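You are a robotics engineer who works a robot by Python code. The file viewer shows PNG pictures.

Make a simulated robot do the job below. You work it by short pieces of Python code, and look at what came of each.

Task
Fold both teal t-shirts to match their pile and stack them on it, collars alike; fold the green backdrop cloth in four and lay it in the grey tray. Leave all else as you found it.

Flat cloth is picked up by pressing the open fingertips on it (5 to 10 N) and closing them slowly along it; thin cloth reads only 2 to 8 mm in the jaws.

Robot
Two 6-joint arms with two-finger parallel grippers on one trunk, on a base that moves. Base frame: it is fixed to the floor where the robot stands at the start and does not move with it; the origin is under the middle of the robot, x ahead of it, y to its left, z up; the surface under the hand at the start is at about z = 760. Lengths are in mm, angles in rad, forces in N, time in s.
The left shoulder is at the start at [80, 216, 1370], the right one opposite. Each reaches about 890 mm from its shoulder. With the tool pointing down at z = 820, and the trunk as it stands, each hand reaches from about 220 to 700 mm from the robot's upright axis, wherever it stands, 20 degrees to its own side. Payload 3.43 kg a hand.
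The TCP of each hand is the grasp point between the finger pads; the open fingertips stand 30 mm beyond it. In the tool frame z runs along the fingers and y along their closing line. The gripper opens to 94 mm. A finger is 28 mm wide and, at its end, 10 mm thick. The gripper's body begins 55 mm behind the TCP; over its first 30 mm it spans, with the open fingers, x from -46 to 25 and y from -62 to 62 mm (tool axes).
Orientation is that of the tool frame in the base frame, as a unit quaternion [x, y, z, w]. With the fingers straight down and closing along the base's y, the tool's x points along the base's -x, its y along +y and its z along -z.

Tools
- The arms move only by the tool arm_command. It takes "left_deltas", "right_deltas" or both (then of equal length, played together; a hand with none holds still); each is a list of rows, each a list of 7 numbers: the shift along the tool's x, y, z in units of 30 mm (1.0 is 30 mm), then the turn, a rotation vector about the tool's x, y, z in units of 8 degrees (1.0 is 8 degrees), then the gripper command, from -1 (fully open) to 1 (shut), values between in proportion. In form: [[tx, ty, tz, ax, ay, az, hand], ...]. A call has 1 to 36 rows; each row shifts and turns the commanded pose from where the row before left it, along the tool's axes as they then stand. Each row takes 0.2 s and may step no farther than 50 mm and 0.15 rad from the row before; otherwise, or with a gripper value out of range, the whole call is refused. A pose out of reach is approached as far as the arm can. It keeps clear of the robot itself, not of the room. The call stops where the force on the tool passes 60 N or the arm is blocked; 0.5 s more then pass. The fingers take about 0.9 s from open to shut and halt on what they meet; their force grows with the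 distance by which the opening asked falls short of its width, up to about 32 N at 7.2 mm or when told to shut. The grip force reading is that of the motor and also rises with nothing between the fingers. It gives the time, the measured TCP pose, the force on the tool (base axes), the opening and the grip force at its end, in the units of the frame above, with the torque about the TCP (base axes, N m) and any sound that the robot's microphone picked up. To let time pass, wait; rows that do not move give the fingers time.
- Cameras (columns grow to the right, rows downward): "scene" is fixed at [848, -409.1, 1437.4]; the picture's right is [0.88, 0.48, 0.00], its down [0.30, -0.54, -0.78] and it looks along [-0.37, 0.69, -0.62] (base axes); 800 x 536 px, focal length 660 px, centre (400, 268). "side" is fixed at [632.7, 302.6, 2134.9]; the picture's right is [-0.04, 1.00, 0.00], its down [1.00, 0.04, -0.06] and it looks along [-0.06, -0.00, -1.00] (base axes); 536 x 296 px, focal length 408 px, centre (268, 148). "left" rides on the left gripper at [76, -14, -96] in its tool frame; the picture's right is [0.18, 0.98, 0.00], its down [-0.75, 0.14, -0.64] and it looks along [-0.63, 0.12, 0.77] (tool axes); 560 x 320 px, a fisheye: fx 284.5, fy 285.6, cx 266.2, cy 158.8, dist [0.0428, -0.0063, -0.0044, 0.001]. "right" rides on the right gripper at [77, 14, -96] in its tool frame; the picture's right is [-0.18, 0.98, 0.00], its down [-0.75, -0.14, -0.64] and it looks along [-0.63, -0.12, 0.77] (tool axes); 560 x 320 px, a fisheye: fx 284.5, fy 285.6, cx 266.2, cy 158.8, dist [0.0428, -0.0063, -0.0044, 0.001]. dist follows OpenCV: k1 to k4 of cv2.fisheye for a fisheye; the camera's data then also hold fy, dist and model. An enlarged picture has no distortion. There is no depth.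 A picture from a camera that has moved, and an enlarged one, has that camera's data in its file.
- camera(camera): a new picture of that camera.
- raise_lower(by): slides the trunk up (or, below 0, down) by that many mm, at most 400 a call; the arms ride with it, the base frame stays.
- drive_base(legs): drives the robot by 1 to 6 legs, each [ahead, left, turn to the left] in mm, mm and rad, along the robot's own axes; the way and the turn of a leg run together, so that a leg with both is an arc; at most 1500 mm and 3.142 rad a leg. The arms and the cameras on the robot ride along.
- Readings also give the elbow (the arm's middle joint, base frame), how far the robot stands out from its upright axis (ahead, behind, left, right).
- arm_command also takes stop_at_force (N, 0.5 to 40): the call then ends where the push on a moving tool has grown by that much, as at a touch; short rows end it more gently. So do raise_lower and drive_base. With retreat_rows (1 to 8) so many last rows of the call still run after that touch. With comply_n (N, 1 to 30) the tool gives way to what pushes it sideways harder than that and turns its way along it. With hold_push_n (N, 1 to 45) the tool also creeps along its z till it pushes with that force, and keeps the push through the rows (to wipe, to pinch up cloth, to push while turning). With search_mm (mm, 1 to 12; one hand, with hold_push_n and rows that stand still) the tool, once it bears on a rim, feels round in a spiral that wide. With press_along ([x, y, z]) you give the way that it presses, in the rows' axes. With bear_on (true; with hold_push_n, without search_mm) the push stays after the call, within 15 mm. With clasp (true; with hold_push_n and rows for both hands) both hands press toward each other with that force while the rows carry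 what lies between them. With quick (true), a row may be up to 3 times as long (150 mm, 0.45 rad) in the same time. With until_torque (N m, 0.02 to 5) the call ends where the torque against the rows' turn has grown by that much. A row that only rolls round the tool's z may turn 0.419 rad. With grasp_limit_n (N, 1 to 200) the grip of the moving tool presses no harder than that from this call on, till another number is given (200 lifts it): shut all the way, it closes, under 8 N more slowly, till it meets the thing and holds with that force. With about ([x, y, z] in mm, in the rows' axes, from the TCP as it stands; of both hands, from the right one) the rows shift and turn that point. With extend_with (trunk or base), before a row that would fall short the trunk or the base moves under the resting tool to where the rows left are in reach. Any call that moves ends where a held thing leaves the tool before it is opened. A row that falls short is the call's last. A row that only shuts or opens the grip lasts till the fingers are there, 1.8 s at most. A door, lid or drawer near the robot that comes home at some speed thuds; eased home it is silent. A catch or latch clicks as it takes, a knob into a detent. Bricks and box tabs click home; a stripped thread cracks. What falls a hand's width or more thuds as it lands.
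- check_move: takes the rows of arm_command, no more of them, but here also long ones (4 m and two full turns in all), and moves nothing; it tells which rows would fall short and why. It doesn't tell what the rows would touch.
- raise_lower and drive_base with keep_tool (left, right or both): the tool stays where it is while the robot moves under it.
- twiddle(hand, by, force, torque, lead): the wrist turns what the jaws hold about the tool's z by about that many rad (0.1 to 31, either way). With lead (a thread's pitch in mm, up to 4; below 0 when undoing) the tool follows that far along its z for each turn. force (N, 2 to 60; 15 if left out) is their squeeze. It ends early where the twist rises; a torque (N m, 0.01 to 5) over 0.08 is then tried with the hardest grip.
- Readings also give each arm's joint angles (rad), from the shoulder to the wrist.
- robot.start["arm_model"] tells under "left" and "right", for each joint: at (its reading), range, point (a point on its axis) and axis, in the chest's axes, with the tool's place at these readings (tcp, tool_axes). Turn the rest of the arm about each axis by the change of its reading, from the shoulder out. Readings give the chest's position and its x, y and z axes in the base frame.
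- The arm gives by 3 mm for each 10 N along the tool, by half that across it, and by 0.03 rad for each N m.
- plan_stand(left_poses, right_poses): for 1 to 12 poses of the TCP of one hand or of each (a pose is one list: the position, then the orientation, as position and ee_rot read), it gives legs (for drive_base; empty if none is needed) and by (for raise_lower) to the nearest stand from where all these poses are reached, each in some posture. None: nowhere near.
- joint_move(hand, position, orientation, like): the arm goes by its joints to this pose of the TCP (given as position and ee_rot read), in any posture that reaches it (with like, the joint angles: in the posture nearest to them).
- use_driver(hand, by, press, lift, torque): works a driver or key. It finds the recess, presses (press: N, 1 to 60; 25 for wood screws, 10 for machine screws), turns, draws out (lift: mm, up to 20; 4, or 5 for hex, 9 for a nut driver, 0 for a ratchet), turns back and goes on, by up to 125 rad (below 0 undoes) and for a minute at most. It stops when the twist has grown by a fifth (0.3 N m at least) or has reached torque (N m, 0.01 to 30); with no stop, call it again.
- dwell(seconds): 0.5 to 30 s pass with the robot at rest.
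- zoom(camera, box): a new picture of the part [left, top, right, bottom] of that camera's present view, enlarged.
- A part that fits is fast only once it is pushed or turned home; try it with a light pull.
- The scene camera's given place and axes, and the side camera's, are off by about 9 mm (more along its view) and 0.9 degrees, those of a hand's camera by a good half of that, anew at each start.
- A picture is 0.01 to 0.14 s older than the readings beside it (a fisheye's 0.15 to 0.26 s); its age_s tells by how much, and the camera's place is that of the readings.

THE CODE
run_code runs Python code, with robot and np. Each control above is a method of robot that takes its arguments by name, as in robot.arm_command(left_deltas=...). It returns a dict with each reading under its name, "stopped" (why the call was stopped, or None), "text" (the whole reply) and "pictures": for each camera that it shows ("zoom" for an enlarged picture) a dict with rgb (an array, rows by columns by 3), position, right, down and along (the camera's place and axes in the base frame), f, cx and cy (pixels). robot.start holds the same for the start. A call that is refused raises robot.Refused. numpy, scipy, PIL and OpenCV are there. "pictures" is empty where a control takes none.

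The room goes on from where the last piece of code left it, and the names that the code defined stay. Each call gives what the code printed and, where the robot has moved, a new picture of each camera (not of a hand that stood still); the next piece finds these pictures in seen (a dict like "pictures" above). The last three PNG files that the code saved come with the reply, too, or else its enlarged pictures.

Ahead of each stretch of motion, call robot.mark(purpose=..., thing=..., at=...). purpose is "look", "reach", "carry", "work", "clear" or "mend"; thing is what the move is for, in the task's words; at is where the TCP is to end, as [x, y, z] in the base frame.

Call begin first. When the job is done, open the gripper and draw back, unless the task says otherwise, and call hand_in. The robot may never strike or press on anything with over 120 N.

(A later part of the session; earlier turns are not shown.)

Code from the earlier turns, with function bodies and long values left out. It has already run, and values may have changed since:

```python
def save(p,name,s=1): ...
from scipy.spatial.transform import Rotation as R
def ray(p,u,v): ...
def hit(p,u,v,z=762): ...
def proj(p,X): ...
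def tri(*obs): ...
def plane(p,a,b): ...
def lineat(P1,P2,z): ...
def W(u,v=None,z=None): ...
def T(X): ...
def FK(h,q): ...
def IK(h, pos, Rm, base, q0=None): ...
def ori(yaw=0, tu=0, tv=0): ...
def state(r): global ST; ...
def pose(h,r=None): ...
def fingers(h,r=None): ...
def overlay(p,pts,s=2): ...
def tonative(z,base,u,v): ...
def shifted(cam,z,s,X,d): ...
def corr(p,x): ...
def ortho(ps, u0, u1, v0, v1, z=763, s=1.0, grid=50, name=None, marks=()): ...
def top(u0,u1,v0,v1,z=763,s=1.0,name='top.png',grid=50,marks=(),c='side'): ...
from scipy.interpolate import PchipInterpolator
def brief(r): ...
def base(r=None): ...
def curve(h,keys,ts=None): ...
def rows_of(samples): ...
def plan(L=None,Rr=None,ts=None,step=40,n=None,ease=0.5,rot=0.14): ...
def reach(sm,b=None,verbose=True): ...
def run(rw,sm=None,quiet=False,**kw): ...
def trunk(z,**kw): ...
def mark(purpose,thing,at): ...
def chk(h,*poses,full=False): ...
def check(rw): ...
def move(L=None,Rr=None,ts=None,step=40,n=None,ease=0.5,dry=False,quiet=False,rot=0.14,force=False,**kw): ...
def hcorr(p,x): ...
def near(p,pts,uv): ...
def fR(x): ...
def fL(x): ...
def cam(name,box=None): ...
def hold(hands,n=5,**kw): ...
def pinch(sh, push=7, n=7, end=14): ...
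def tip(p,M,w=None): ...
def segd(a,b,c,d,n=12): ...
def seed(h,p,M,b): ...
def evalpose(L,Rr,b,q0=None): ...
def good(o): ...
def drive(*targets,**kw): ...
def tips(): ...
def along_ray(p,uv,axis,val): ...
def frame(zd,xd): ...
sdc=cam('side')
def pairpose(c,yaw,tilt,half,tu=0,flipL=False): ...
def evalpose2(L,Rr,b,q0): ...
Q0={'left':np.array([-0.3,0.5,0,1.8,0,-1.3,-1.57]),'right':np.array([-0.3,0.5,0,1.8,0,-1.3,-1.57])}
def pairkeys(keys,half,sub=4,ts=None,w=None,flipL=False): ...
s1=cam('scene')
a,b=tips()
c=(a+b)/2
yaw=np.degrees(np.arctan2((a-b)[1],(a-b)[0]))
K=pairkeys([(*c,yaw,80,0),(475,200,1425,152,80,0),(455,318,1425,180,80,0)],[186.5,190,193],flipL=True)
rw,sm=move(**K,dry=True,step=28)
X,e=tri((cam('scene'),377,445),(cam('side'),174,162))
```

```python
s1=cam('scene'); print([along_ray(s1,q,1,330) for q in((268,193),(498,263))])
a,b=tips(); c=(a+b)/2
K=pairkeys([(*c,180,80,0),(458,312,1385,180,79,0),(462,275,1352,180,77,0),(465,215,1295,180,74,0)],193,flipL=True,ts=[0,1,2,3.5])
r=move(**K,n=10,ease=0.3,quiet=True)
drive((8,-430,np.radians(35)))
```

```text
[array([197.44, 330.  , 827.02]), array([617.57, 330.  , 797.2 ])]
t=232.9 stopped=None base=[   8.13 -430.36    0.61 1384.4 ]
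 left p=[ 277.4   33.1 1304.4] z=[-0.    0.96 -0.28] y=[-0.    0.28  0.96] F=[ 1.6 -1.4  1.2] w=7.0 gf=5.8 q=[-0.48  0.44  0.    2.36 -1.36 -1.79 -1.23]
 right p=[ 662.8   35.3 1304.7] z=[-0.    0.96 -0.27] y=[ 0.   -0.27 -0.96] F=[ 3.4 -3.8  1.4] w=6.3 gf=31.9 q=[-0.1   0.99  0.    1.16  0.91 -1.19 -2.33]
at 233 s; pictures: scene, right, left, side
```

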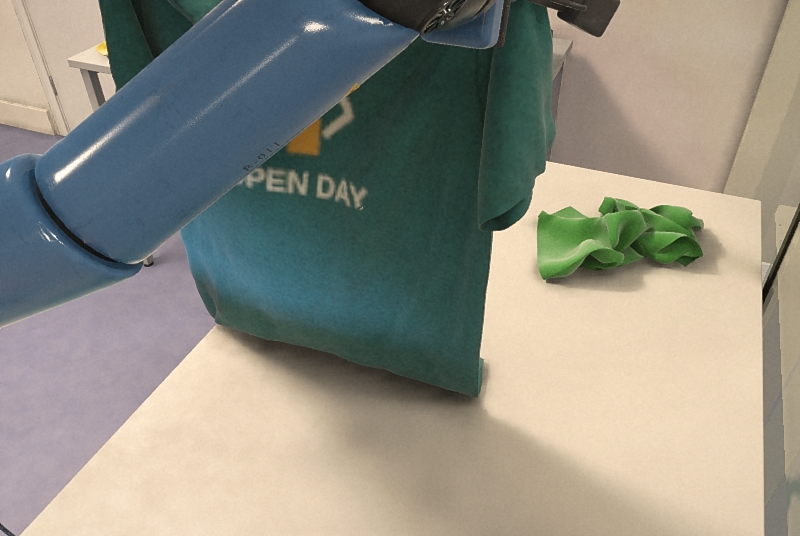

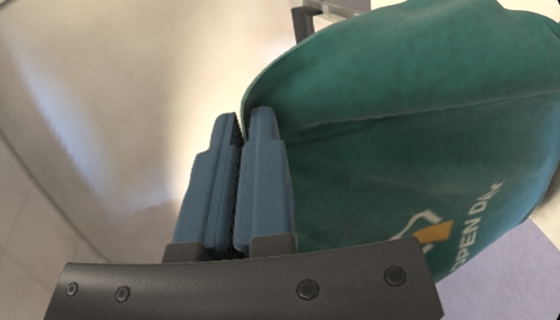

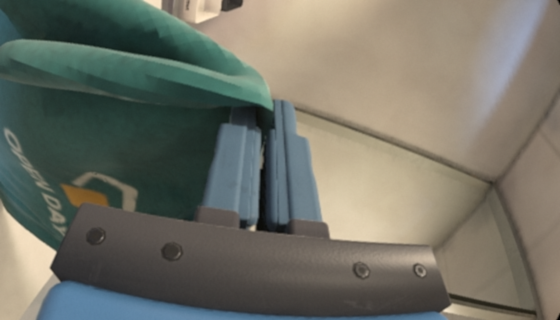

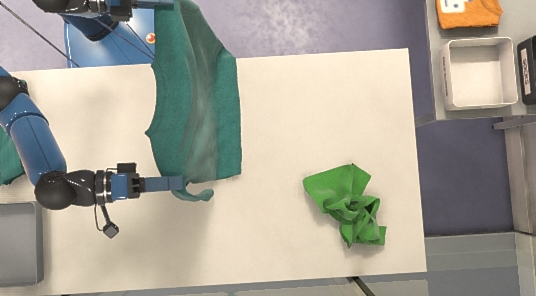

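```python
o=top(150,800,-100,300,s=1.6,name='a.png'); save(cam('scene',[400,150,620,420]),'b.png',1.5)
```

```text
at 237 s; pictures: a.png, b.png
```

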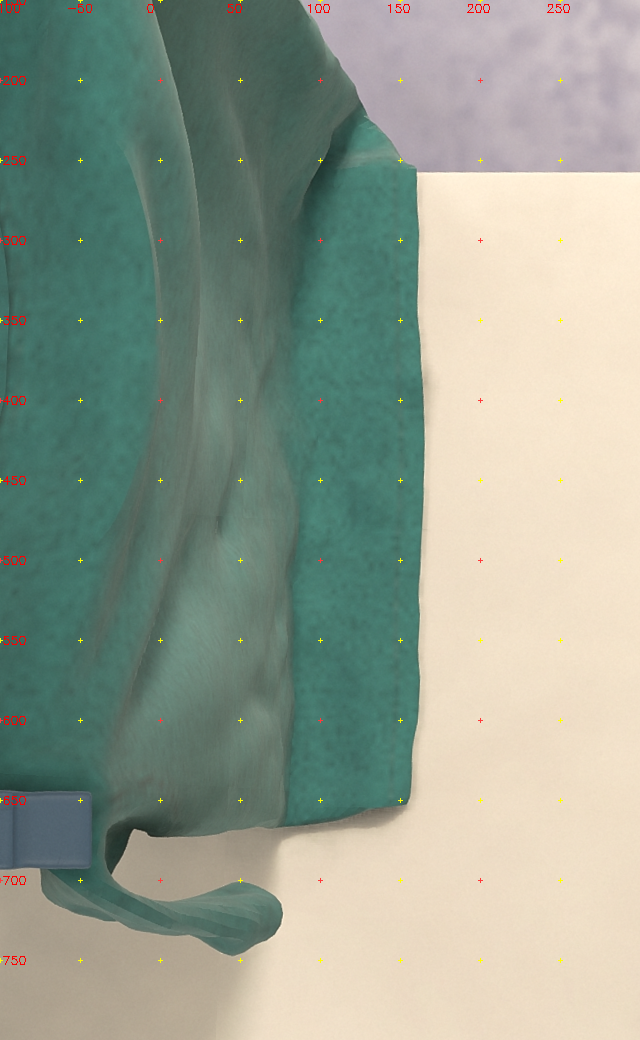

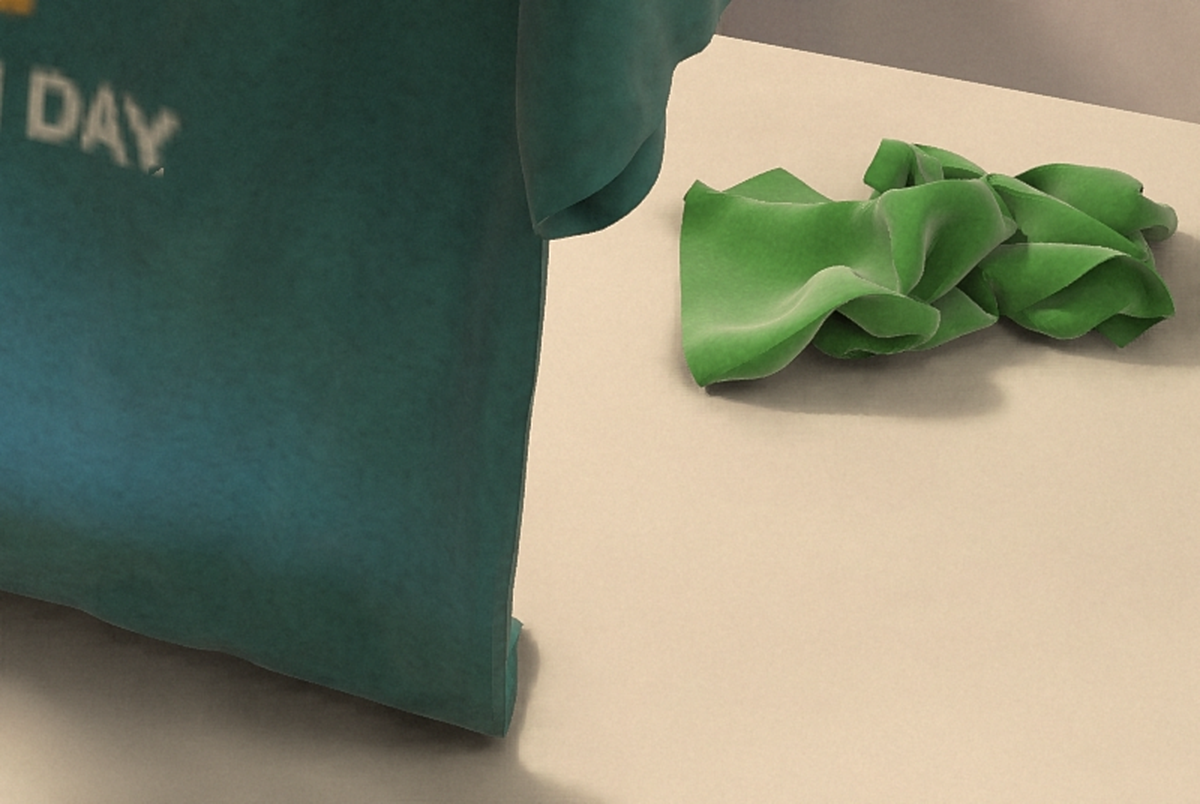

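```python
for z in (1300,1230,1170,1110,1040,960,880,790):
    res=[]
    for tl in (35,50,65):
        ok=[dv for dv in range(240,641,30) if good(evalpose(*pairpose((475,dv,z),180,tl,193,0,True),(25,0,np.radians(35),1385),Q0))]
        res.append((min(ok),max(ok)) if ok else None)
    print(z,res)
```

```text
1300 [None, None, (420, 570)]
1230 [None, None, (420, 570)]
1170 [None, (540, 540), (390, 570)]
1110 [None, (480, 540), (390, 540)]
1040 [None, (390, 510), (360, 510)]
960 [(360, 450), (330, 480), (330, 450)]
880 [(240, 390), (300, 420), None]
790 [(240, 300), None, None]
at 237 s; pictures: none, as the robot has not moved
```

```python
mark('mend','second teal t-shirt: its hem slid, lay it anew',[475,325,1420])
a,b=tips(); c=(a+b)/2
K=pairkeys([(*c,180,74,0),(470,105,1360,180,77,0),(468,150,1420,180,80,0)],193,flipL=True,sub=2)
r=move(**K,n=7,quiet=True)
drive((22,-255,np.radians(35)))
mark('carry','second teal t-shirt: lay it face down on the table',[475,-355,815])
a,b=tips(); c=(a+b)/2; bv=base()[1]; print(c)
K=pairkeys([(*c,180,80,0),(c[0],c[1]-4,1385,180,79,0),(c[0],c[1]-45,1347,180,76,0),(c[0]-3,bv+410,1215,180,68,0)],193,flipL=True,ts=[0,1,2,4.5])
r=move(**K,n=13,ease=0.3)
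o=top(150,800,0,400,s=1.3,name='a.png')
```

```text
t=242.3 stopped=None base=[  20.85 -248.83    0.62 1384.4 ]
 left p=[ 284.9  293.7 1425.5] z=[-0.01  0.98 -0.18] y=[0.   0.18 0.98] F=[ 1.4 -1.1  0.4] w=7.0 gf=5.5 q=[-0.25  0.76  0.    2.27 -1.19 -1.71 -1.47]
 right p=[ 670.7  294.2 1425.4] z=[-0.    0.98 -0.17] y=[ 0.   -0.17 -0.98] F=[ 4.2 -1.8  1.8] w=6.3 gf=31.8 q=[-0.19  1.38  0.    0.66  0.96 -0.99 -2.42]
[ 477.65  323.5  1420.2 ]
t=246.3 stopped=None base=[  20.86 -248.74    0.62 1384.4 ]
 left p=[ 281.8  137.1 1224.8] z=[ 0.    0.93 -0.37] y=[0.   0.37 0.93] F=[ 1.2 -2.2  0.7] w=7.0 gf=5.7 q=[-0.69  0.26  0.    2.36 -1.44 -1.93 -1.01]
 right p=[ 668.1  136.4 1225.5] z=[ 0.01  0.93 -0.37] y=[ 0.   -0.37 -0.93] F=[ 3.  -1.2  1.5] w=6.3 gf=32.1 q=[-0.01  0.78  0.    1.4   0.88 -1.34 -2.33]
  left joints allow a turn about the tool's z of: [1.92, -4.014] | right joints allow a turn about the tool's z of: [5.236, -0.698]
at 250 s; pictures: scene, right, left, side, a.png
```

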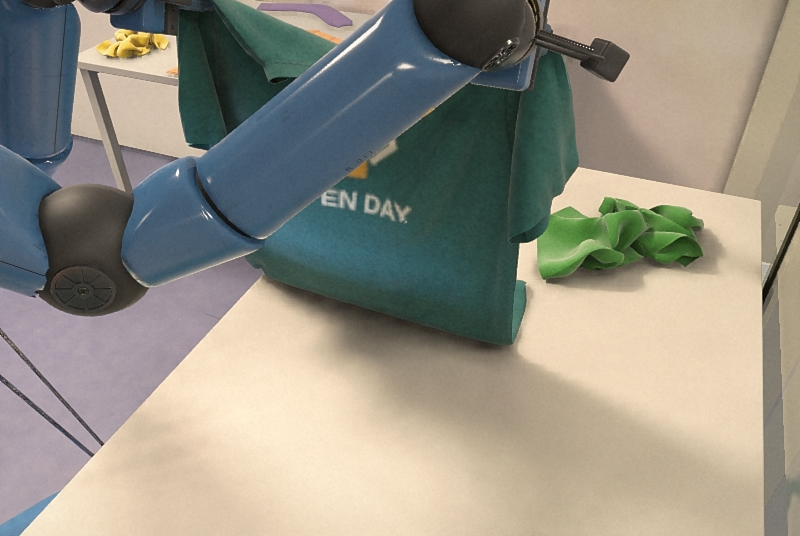

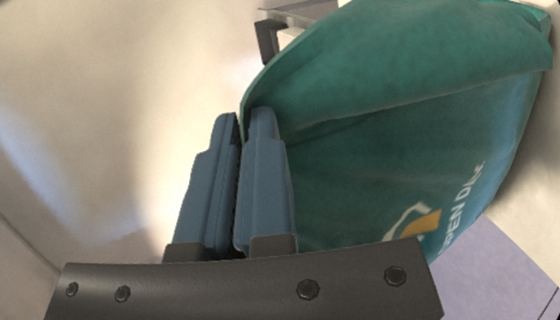

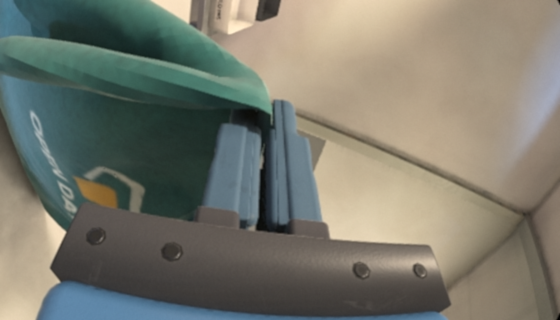

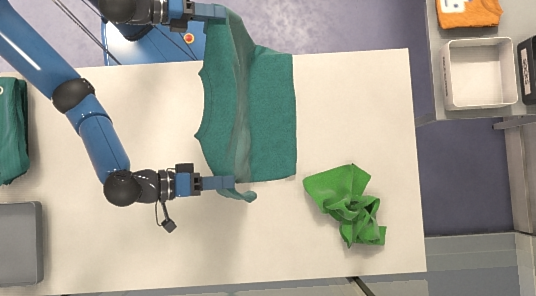

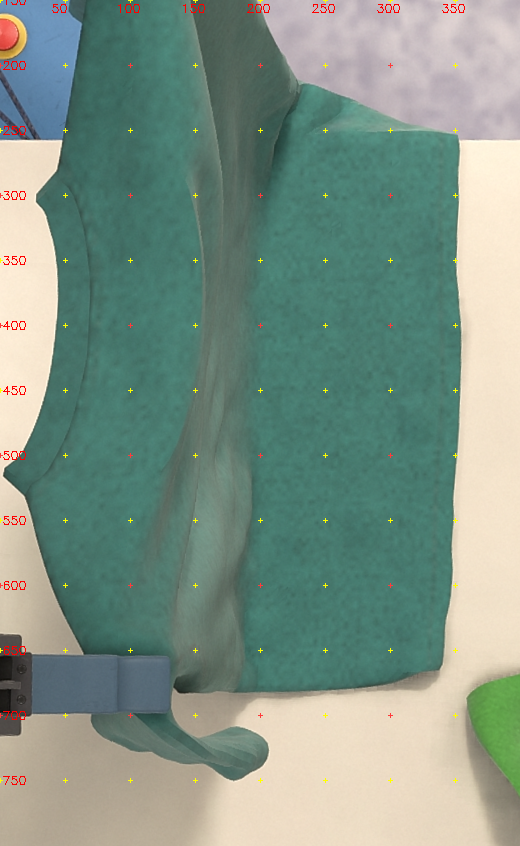

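```python
drive((22,-355,np.radians(35)))
a,b=tips(); c=(a+b)/2
K=pairkeys([(*c,180,68,0),(c[0],c[1]-8,1115,180,63,0)],193,flipL=True,sub=2)
r=move(**K,n=5,quiet=True)
drive((22,-465,np.radians(35)))
o=top(150,800,-200,400,s=1.2,name='a.png'); print(tips())
```

```text
t=255.8 stopped=None base=[  21.75 -361.36    0.6  1384.4 ]
 left p=[ 285.9   26.  1225.3] z=[ 0.01  0.93 -0.37] y=[0.   0.37 0.93] F=[ 1.4 -2.1 -0.9] w=7.0 gf=6.1 q=[-0.69  0.26  0.    2.36 -1.44 -1.93 -1.01]
 right p=[ 672.3   22.5 1226.6] z=[ 0.01  0.93 -0.38] y=[-0.01 -0.38 -0.93] F=[ 4.6 -1.7  0.6] w=6.3 gf=31.4 q=[-0.01  0.78  0.    1.4   0.88 -1.34 -2.32]
t=260.2 stopped=None base=[  22.01 -464.99    0.62 1384.4 ]
 left p=[ 284.5  -85.6 1128.3] z=[-0.01  0.89 -0.45] y=[0.   0.45 0.89] F=[ 1.5 -2.6  0.1] w=7.0 gf=5.9 q=[-0.69  0.09  0.    2.25 -1.27 -1.95 -0.69]
 right p=[ 671.1  -83.8 1128.7] z=[-0.    0.89 -0.46] y=[ 0.   -0.46 -0.89] F=[ 1.6 -1.5  1.2] w=6.3 gf=31.9 q=[-0.01  0.69  0.    1.29  0.86 -1.28 -2.47]
[array([ 284.33,  -58.88, 1114.75]), array([ 670.98,  -57.06, 1115.03])]
at 263 s; pictures: scene, right, left, side, a.png
```

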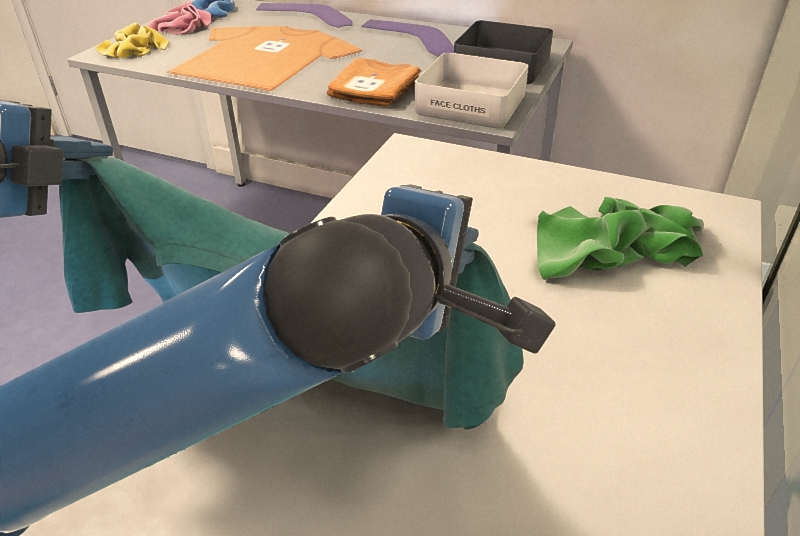

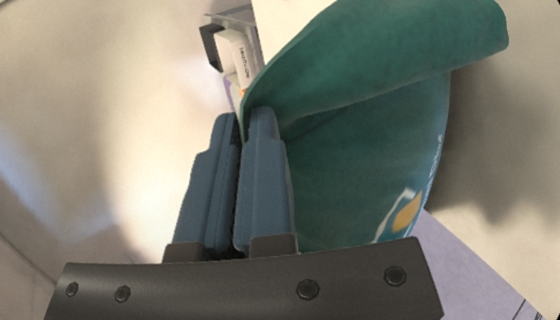

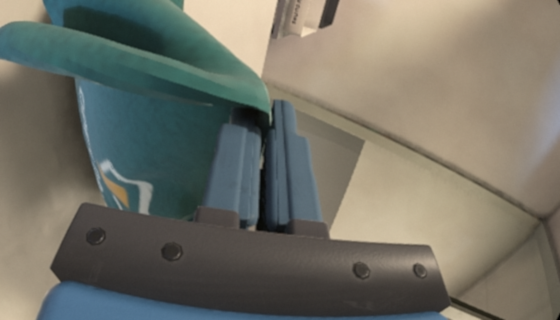

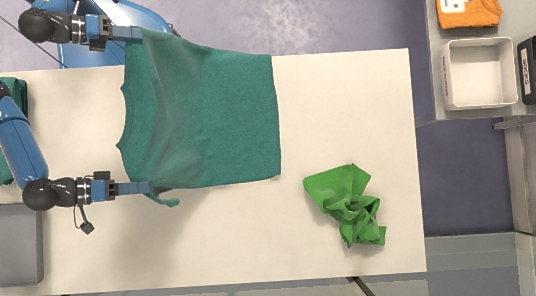

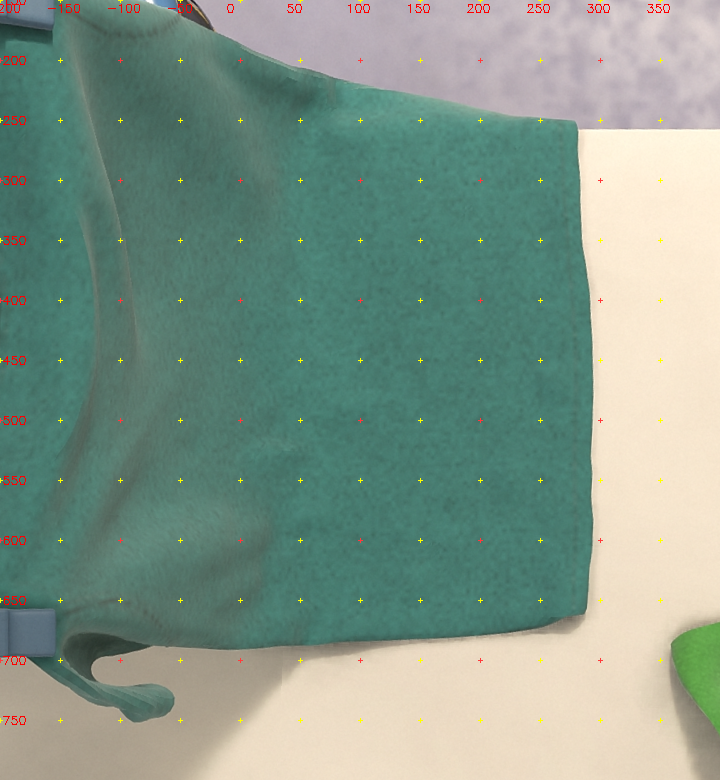

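```python
drive((22,-588,np.radians(35)),keep_tool='both')
a,b=tips(); c=(a+b)/2
K=pairkeys([(*c,180,63,0),(c[0],-125,1030,180,55,0),(c[0],-215,925,180,44,0),(c[0],-290,835,180,35,0)],193,flipL=True)
r=move(**K,n=16,ease=0.3)
o=top(150,850,-450,400,s=1.1,name='a.png'); print(tips())
```

```text
t=271.1 stopped=None base=[  21.22 -586.49    0.61 1384.4 ]
 left p=[ 284.7  -83.3 1127.4] z=[ 0.    0.89 -0.45] y=[0.   0.45 0.89] F=[ 1.6 -1.4  0.8] w=7.0 gf=5.7 q=[-0.31  0.12  0.    2.22 -1.03 -1.7  -0.8 ]
 right p=[ 671.2  -81.4 1128.1] z=[ 0.    0.89 -0.46] y=[ 0.   -0.46 -0.89] F=[ 3.  -2.7  0.9] w=6.3 gf=32.6 q=[-0.17  1.    0.    0.68  0.88 -0.97 -2.6 ]
t=276.4 stopped=None base=[  21.2  -586.69    0.61 1384.4 ]
 left p=[ 285.  -307.6  860.2] z=[ 0.    0.57 -0.82] y=[0.   0.82 0.57] F=[ 1.8 -2.5  1. ] w=7.0 gf=6.1 q=[-0.8  -0.09  0.    1.8  -0.62 -1.79  0.07]
 right p=[ 670.9 -307.4  859.4] z=[ 0.    0.57 -0.82] y=[-0.   -0.82 -0.57] F=[ 1.  -1.8  2.5] w=6.3 gf=32.1 q=[ 0.04  0.6   0.    0.84  0.56 -1.14 -2.73]
  left joints allow a turn about the tool's z of: [2.967, -2.793] | right joints allow a turn about the tool's z of: [5.76, -0.175]
[array([ 285.03, -290.37,  835.61]), array([ 670.99, -290.24,  834.81])]
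at 280 s; pictures: scene, right, left, side, a.png
```

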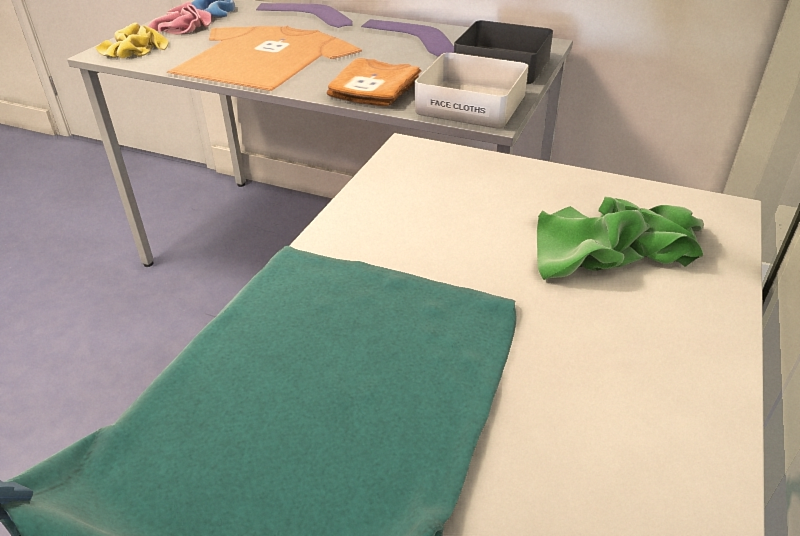

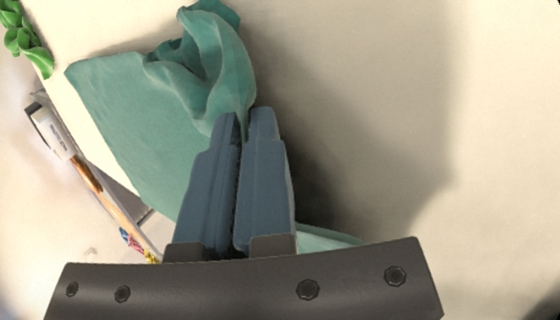

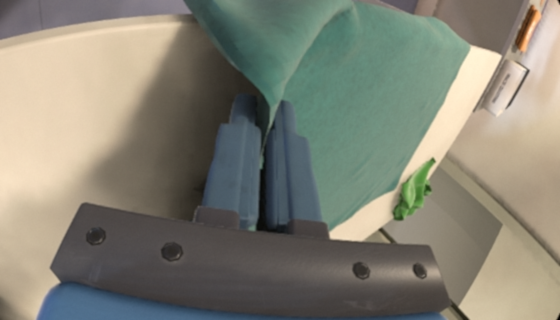

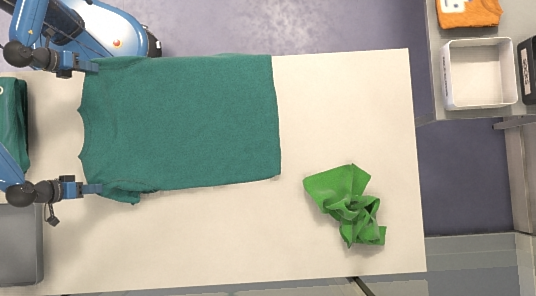

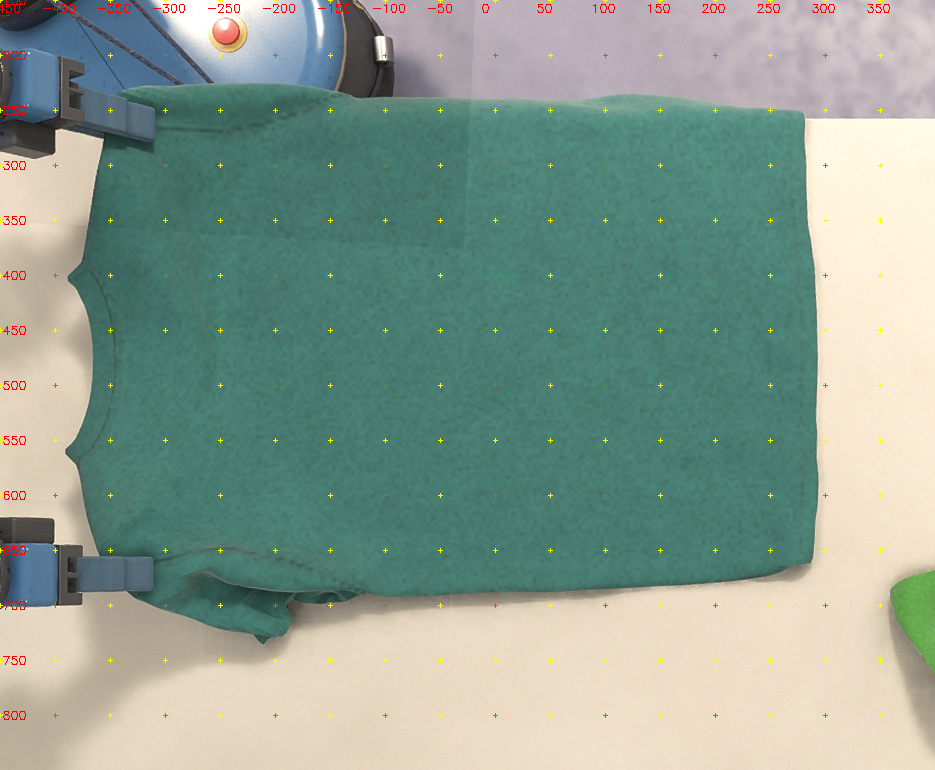

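```python
a,b=tips(); c=(a+b)/2
K=pairkeys([(*c,180,35,0),(c[0],-316,812,180,35,0),(c[0],-324,780,180,35,0)],193,flipL=True,sub=2)
r=move(**K,n=6,ease=0.3,quiet=True)
a,b=tips(); c=(a+b)/2
K=pairkeys([(*c,180,35,0),(c[0],-326,781,180,35,0),(c[0],-345,800,180,30,0),(c[0],-335,870,180,18,0)],193,flipL=True,sub=2,w=26,ts=[0,1,2,3.2])
r=move(**K,n=9,ease=0.1)
o=top(150,850,-450,400,s=1.1,name='a.png'); o=top(600,820,-400,-50,s=3,name='b.png')
```

```text
t=288.2 stopped=None base=[  21.2  -586.69    0.61 1384.4 ]
 left p=[ 284.8 -344.4  898.1] z=[-0.    0.31 -0.95] y=[-0.    0.95  0.31] F=[-0.4 -2.4 -0.7] w=26.0 gf=0.1 q=[-0.74 -0.07  0.    1.99 -0.34 -1.94  0.02]
 right p=[ 671.4 -344.3  898.5] z=[-0.    0.31 -0.95] y=[ 0.   -0.95 -0.31] F=[ 1.8 -1.7  0.1] w=26.2 gf=0.2 q=[ 0.01  0.6   0.    1.04  0.26 -1.47 -2.56]
  left joints allow a turn about the tool's z of: [2.967, -2.967] | right joints allow a turn about the tool's z of: [5.411, -0.349]
at 288 s; pictures: scene, right, left, side, a.png, b.png
```

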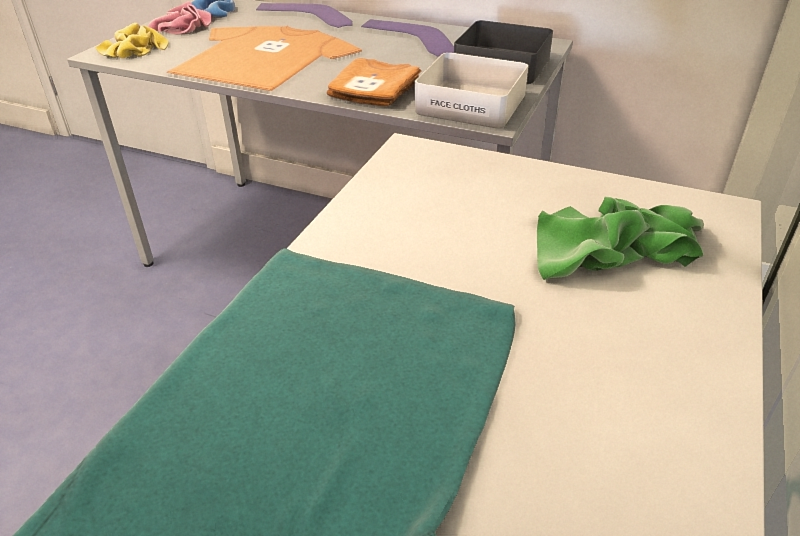

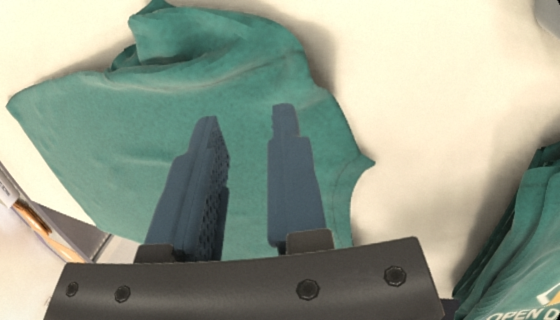

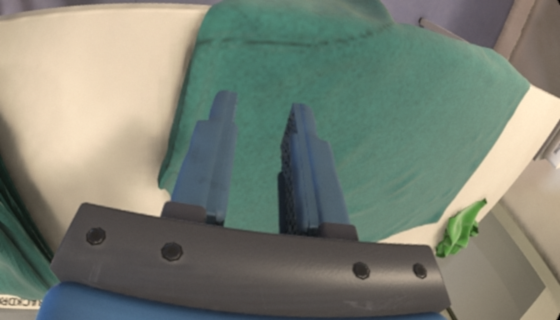

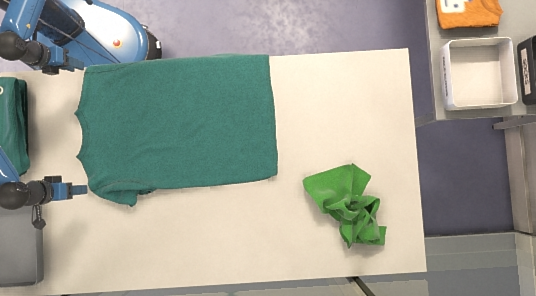

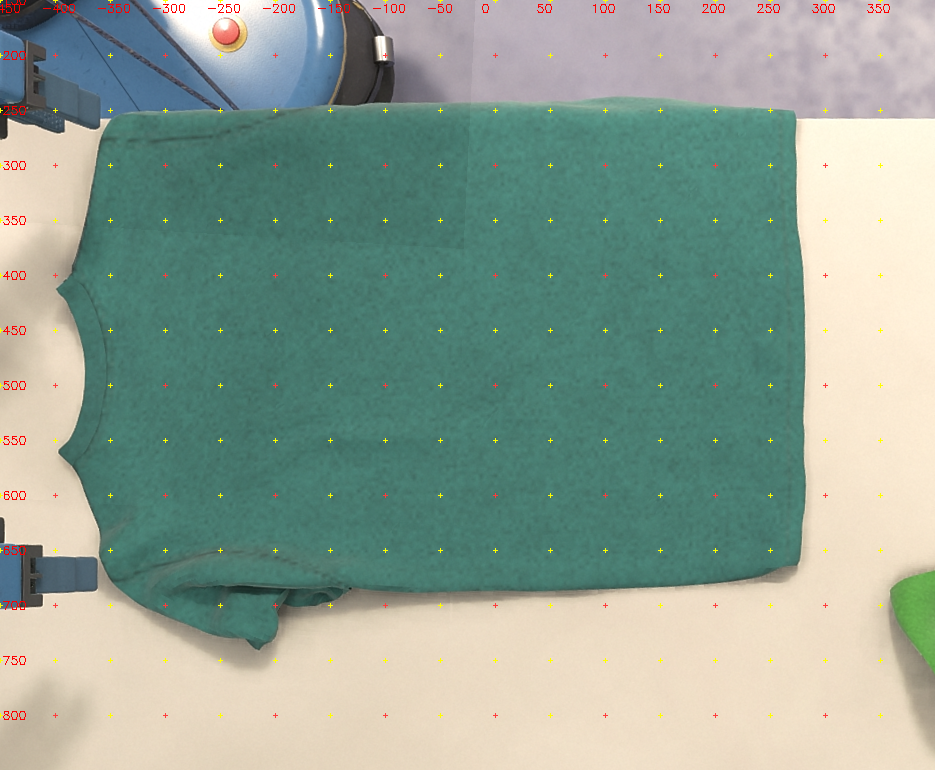

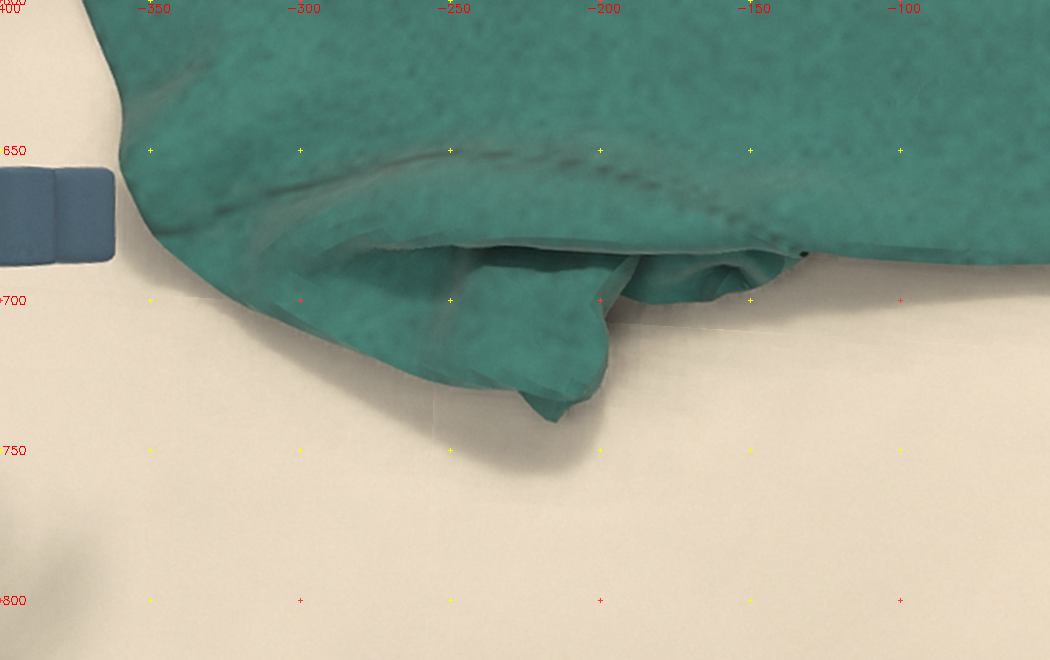

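```python
QR=cam('right',[90,0,250,110]); save(QR,'a.png',2); save(cam('scene',[440,270,560,400]),'b.png',1.3); save(cam('side',[110,180,170,215]),'c.png',2)
```

```text
at 288 s; pictures: a.png, b.png, c.png
```

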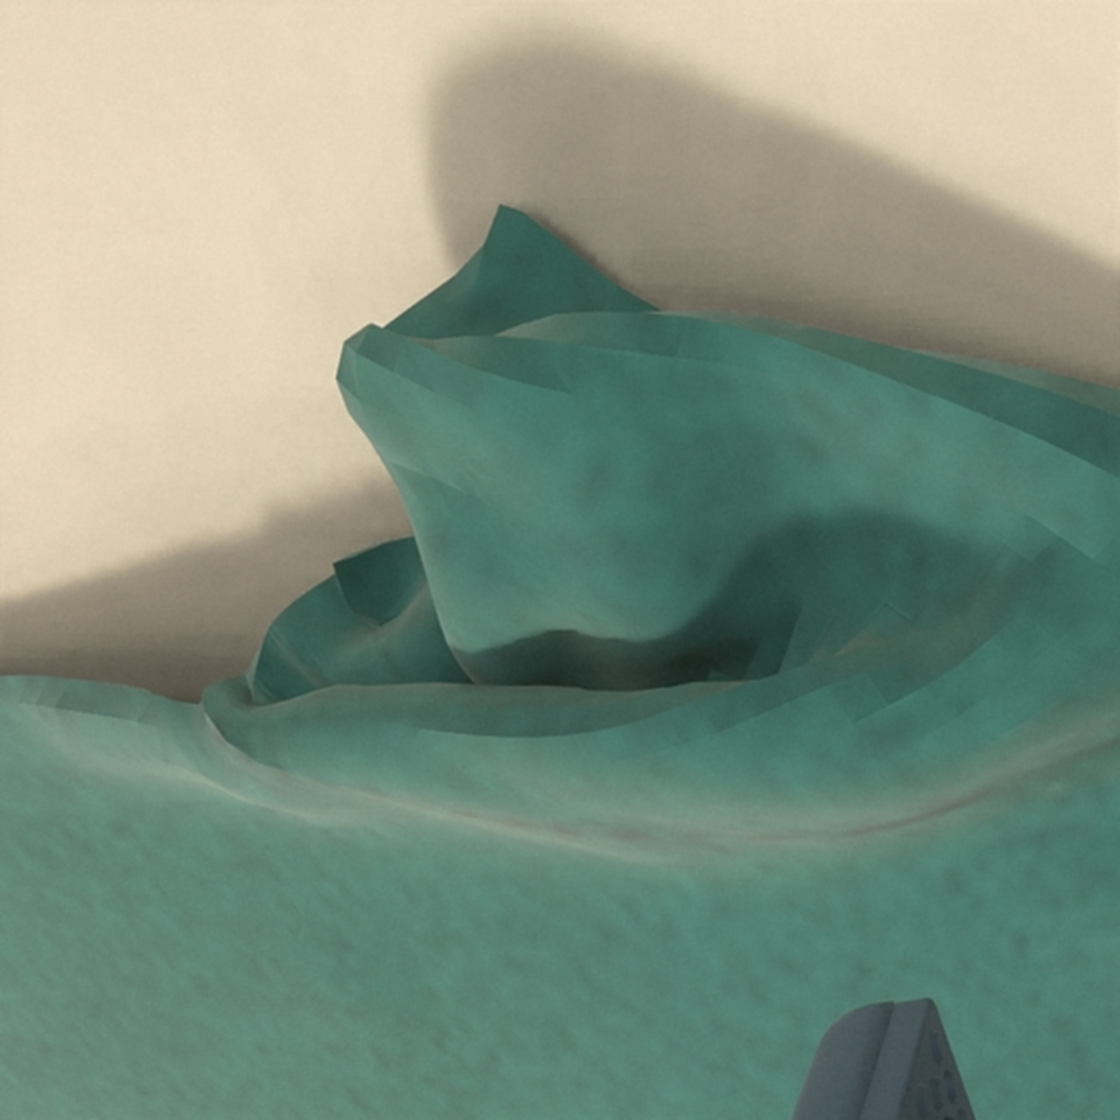

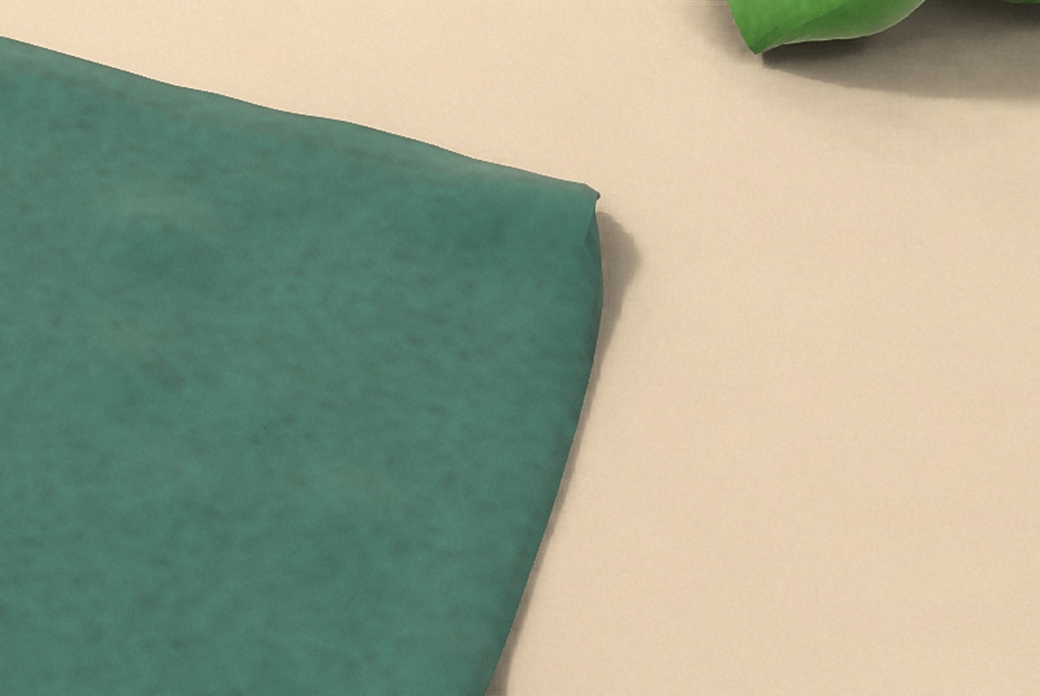

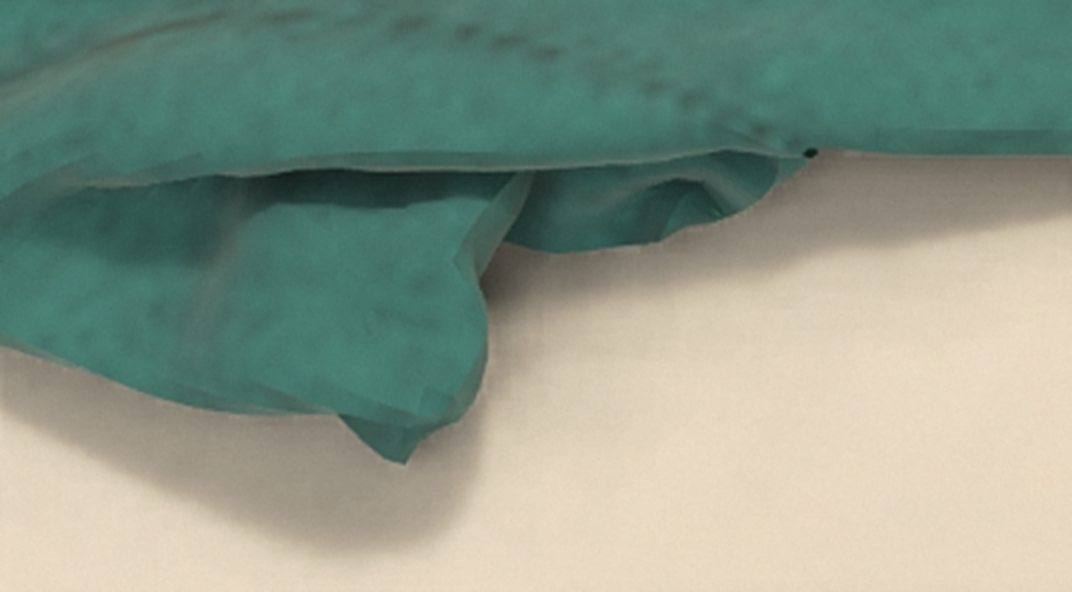

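```python
qt=cam('side',[110,180,170,215])
for nm,a,b in(('tip',(502,207),(403,462)),('arch end',(345,345),(480,385)),('armpit',(205,700),(810,153))):
    X,e=tri((QR,a[0]/2,a[1]/2),(qt,b[0]/2,b[1]/2)); print(nm,T(X),e)
mark('reach','second teal t-shirt, far sleeve and hem corner',[720,-212,795])
drive((-15,-300,np.radians(16)),(42,10,0))
```

```text
tip [ 740.4  -215.45  761.32] [0.0, 0.0]
arch end [ 727.47 -194.06  778.04] [2.1, 2.1]
armpit [ 683.53 -127.72  779.29] [0.6, 0.6]
t=292.1 stopped=None base=[  39.99    4.11   -0.01 1384.4 ]
 left p=[395.2  52.1 898.7] z=[ 0.18  0.26 -0.95] y=[0.54 0.78 0.31] F=[ 0.1 -1.6  1.2] w=26.0 gf=0.1 q=[-0.74 -0.07  0.    1.99 -0.34 -1.94  0.02]
 right p=[ 712.2 -169.6  898.7] z=[ 0.18  0.26 -0.95] y=[-0.54 -0.78 -0.32] F=[ 1.1 -2.   1.4] w=26.2 gf=0.1 q=[ 0.02  0.6   0.    1.04  0.27 -1.47 -2.56]
at 292 s; pictures: scene, right, left, side, 529_zoom.png
```

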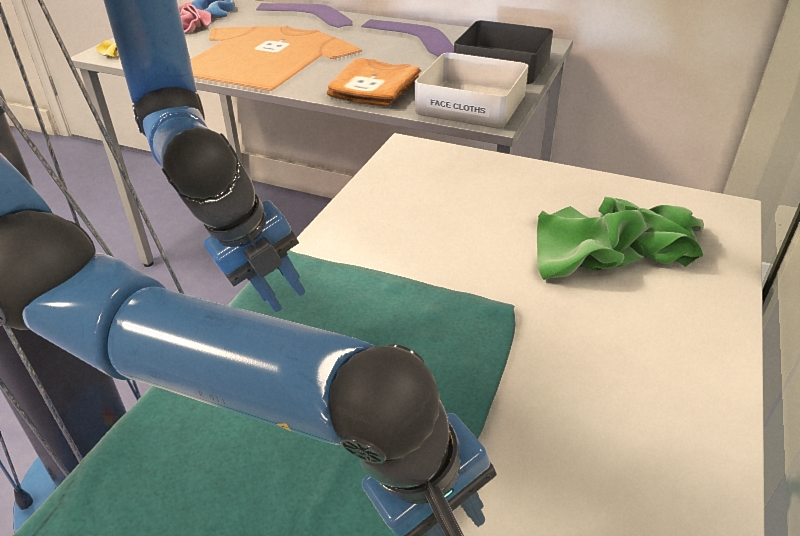

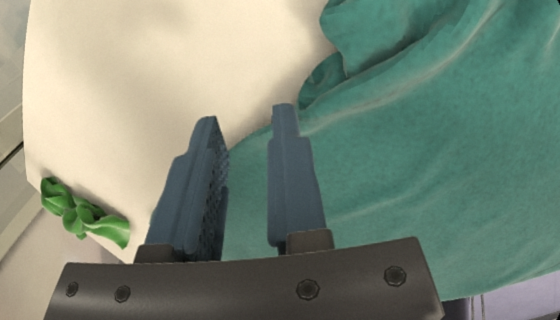

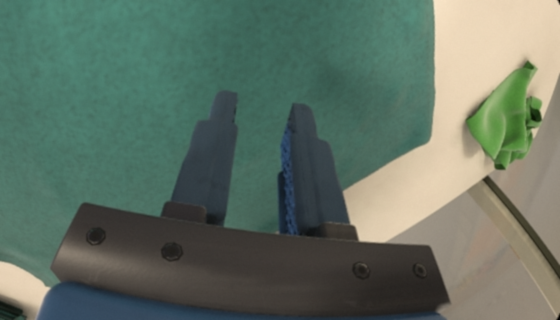

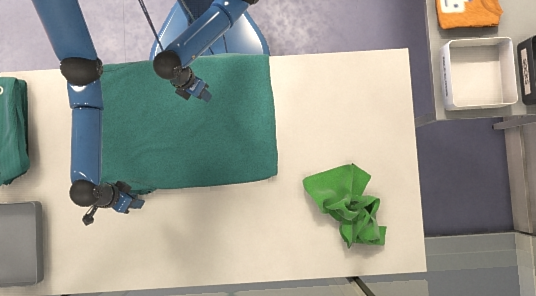

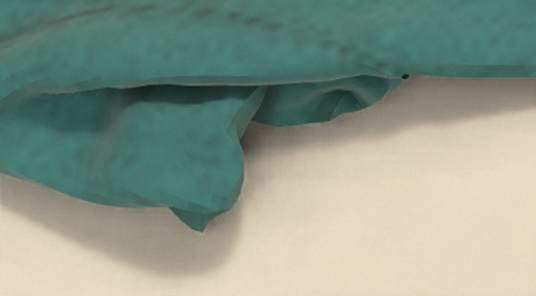

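```python
YL=ori(-90); YR=ori(90)
r=move(L=[tip((640,262,895),ori(-90,6),36)],Rr=[tip((720,-211,895),ori(90,4),38)],quiet=True)
trunk(1290)
pl=cam('left'); pr=cam('right'); save(pl,'a.png',1.5); save(pr,'b.png',1.5)
```

```text
t=296.6 stopped=None base=[  39.99    4.11   -0.01 1290.2 ]
 left p=[637.1 263.3 830.1] z=[ 0.1   0.   -0.99] y=[0.99 0.   0.1 ] F=[-2.2 -1.4 -0.2] w=35.9 gf=0.0 q=[ 0.09  0.42  0.    1.45  0.   -1.77 -1.66]
 right p=[ 718.4 -209.3  831.1] z=[ 0.07  0.   -1.  ] y=[-1.   -0.   -0.07] F=[ 1.5 -1.   2.6] w=37.2 gf=0.0 q=[-0.    0.7   0.    0.97  0.   -1.61 -1.57]
at 297 s; pictures: scene, right, left, side, a.png, b.png
```

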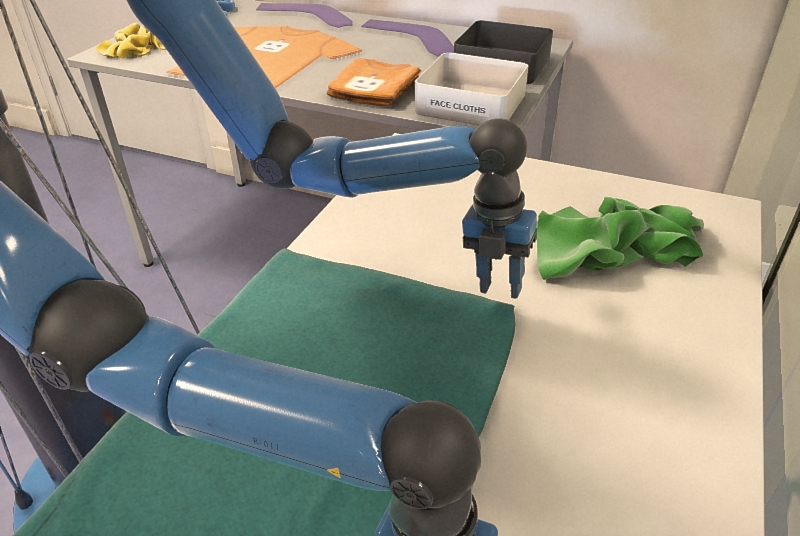

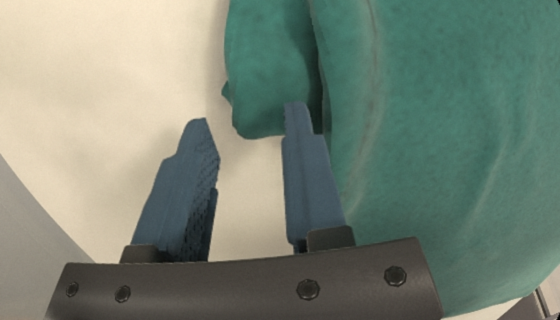

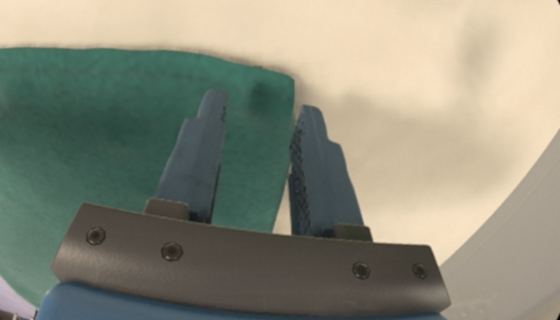

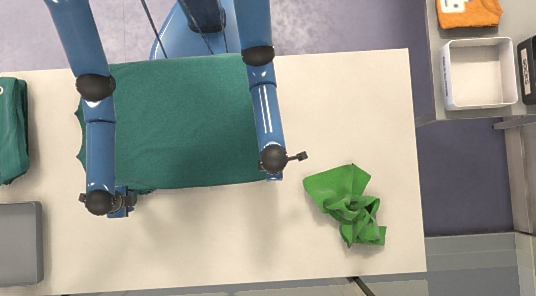

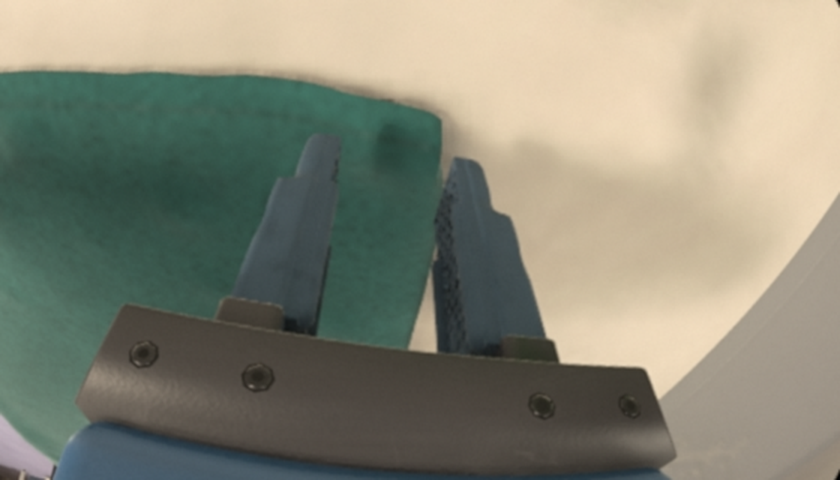

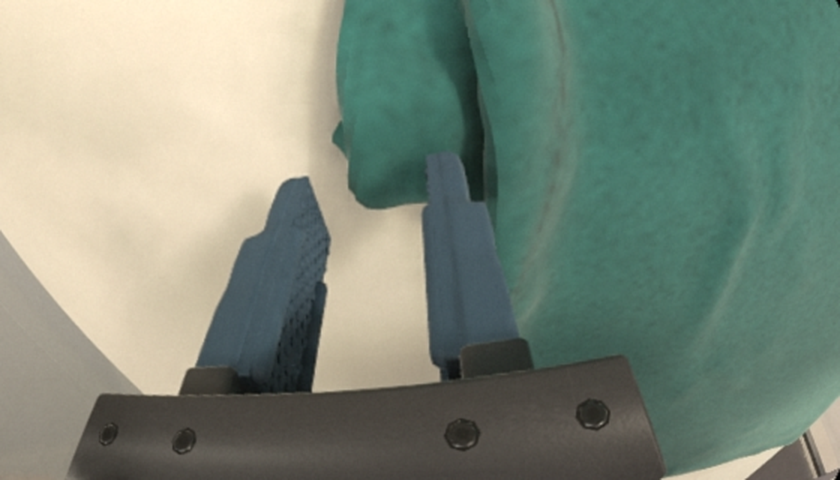

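```python
r=move(L=[tip((641,260,775),YL,36),tip((641,260,762),YL,36)],Rr=[tip((724,-211,777),ori(90,-3),38),tip((724,-211,762),ori(90,-3),38)],ts=[3,6],n=7,ease=0)
save(cam('left',[150,0,390,240]),'a.png',1.3); save(cam('right',[150,0,390,240]),'b.png',1.3)
```

```text
t=298.3 stopped=None base=[  39.89    4.12   -0.01 1290.3 ]
 left p=[641.2 259.6 793.3] z=[-0.   -0.01 -1.  ] y=[ 1. -0. -0.] F=[ 0.8 -1.9  2.5] w=35.9 gf=0.0 q=[ 0.08  0.48  0.    1.23  0.   -1.72 -1.65]
 right p=[ 725.5 -211.8  794.3] z=[-0.05 -0.   -1.  ] y=[-1.   -0.    0.05] F=[-1.1 -1.5  6.2] w=37.2 gf=0.2 q=[-0.    0.94  0.    0.4   0.   -1.39 -1.57]
  left joints allow a turn about the tool's z of: [1.222, -4.538] | right joints allow a turn about the tool's z of: [4.538, -1.396]
at 298 s; pictures: scene, right, left, side, a.png, b.png
```

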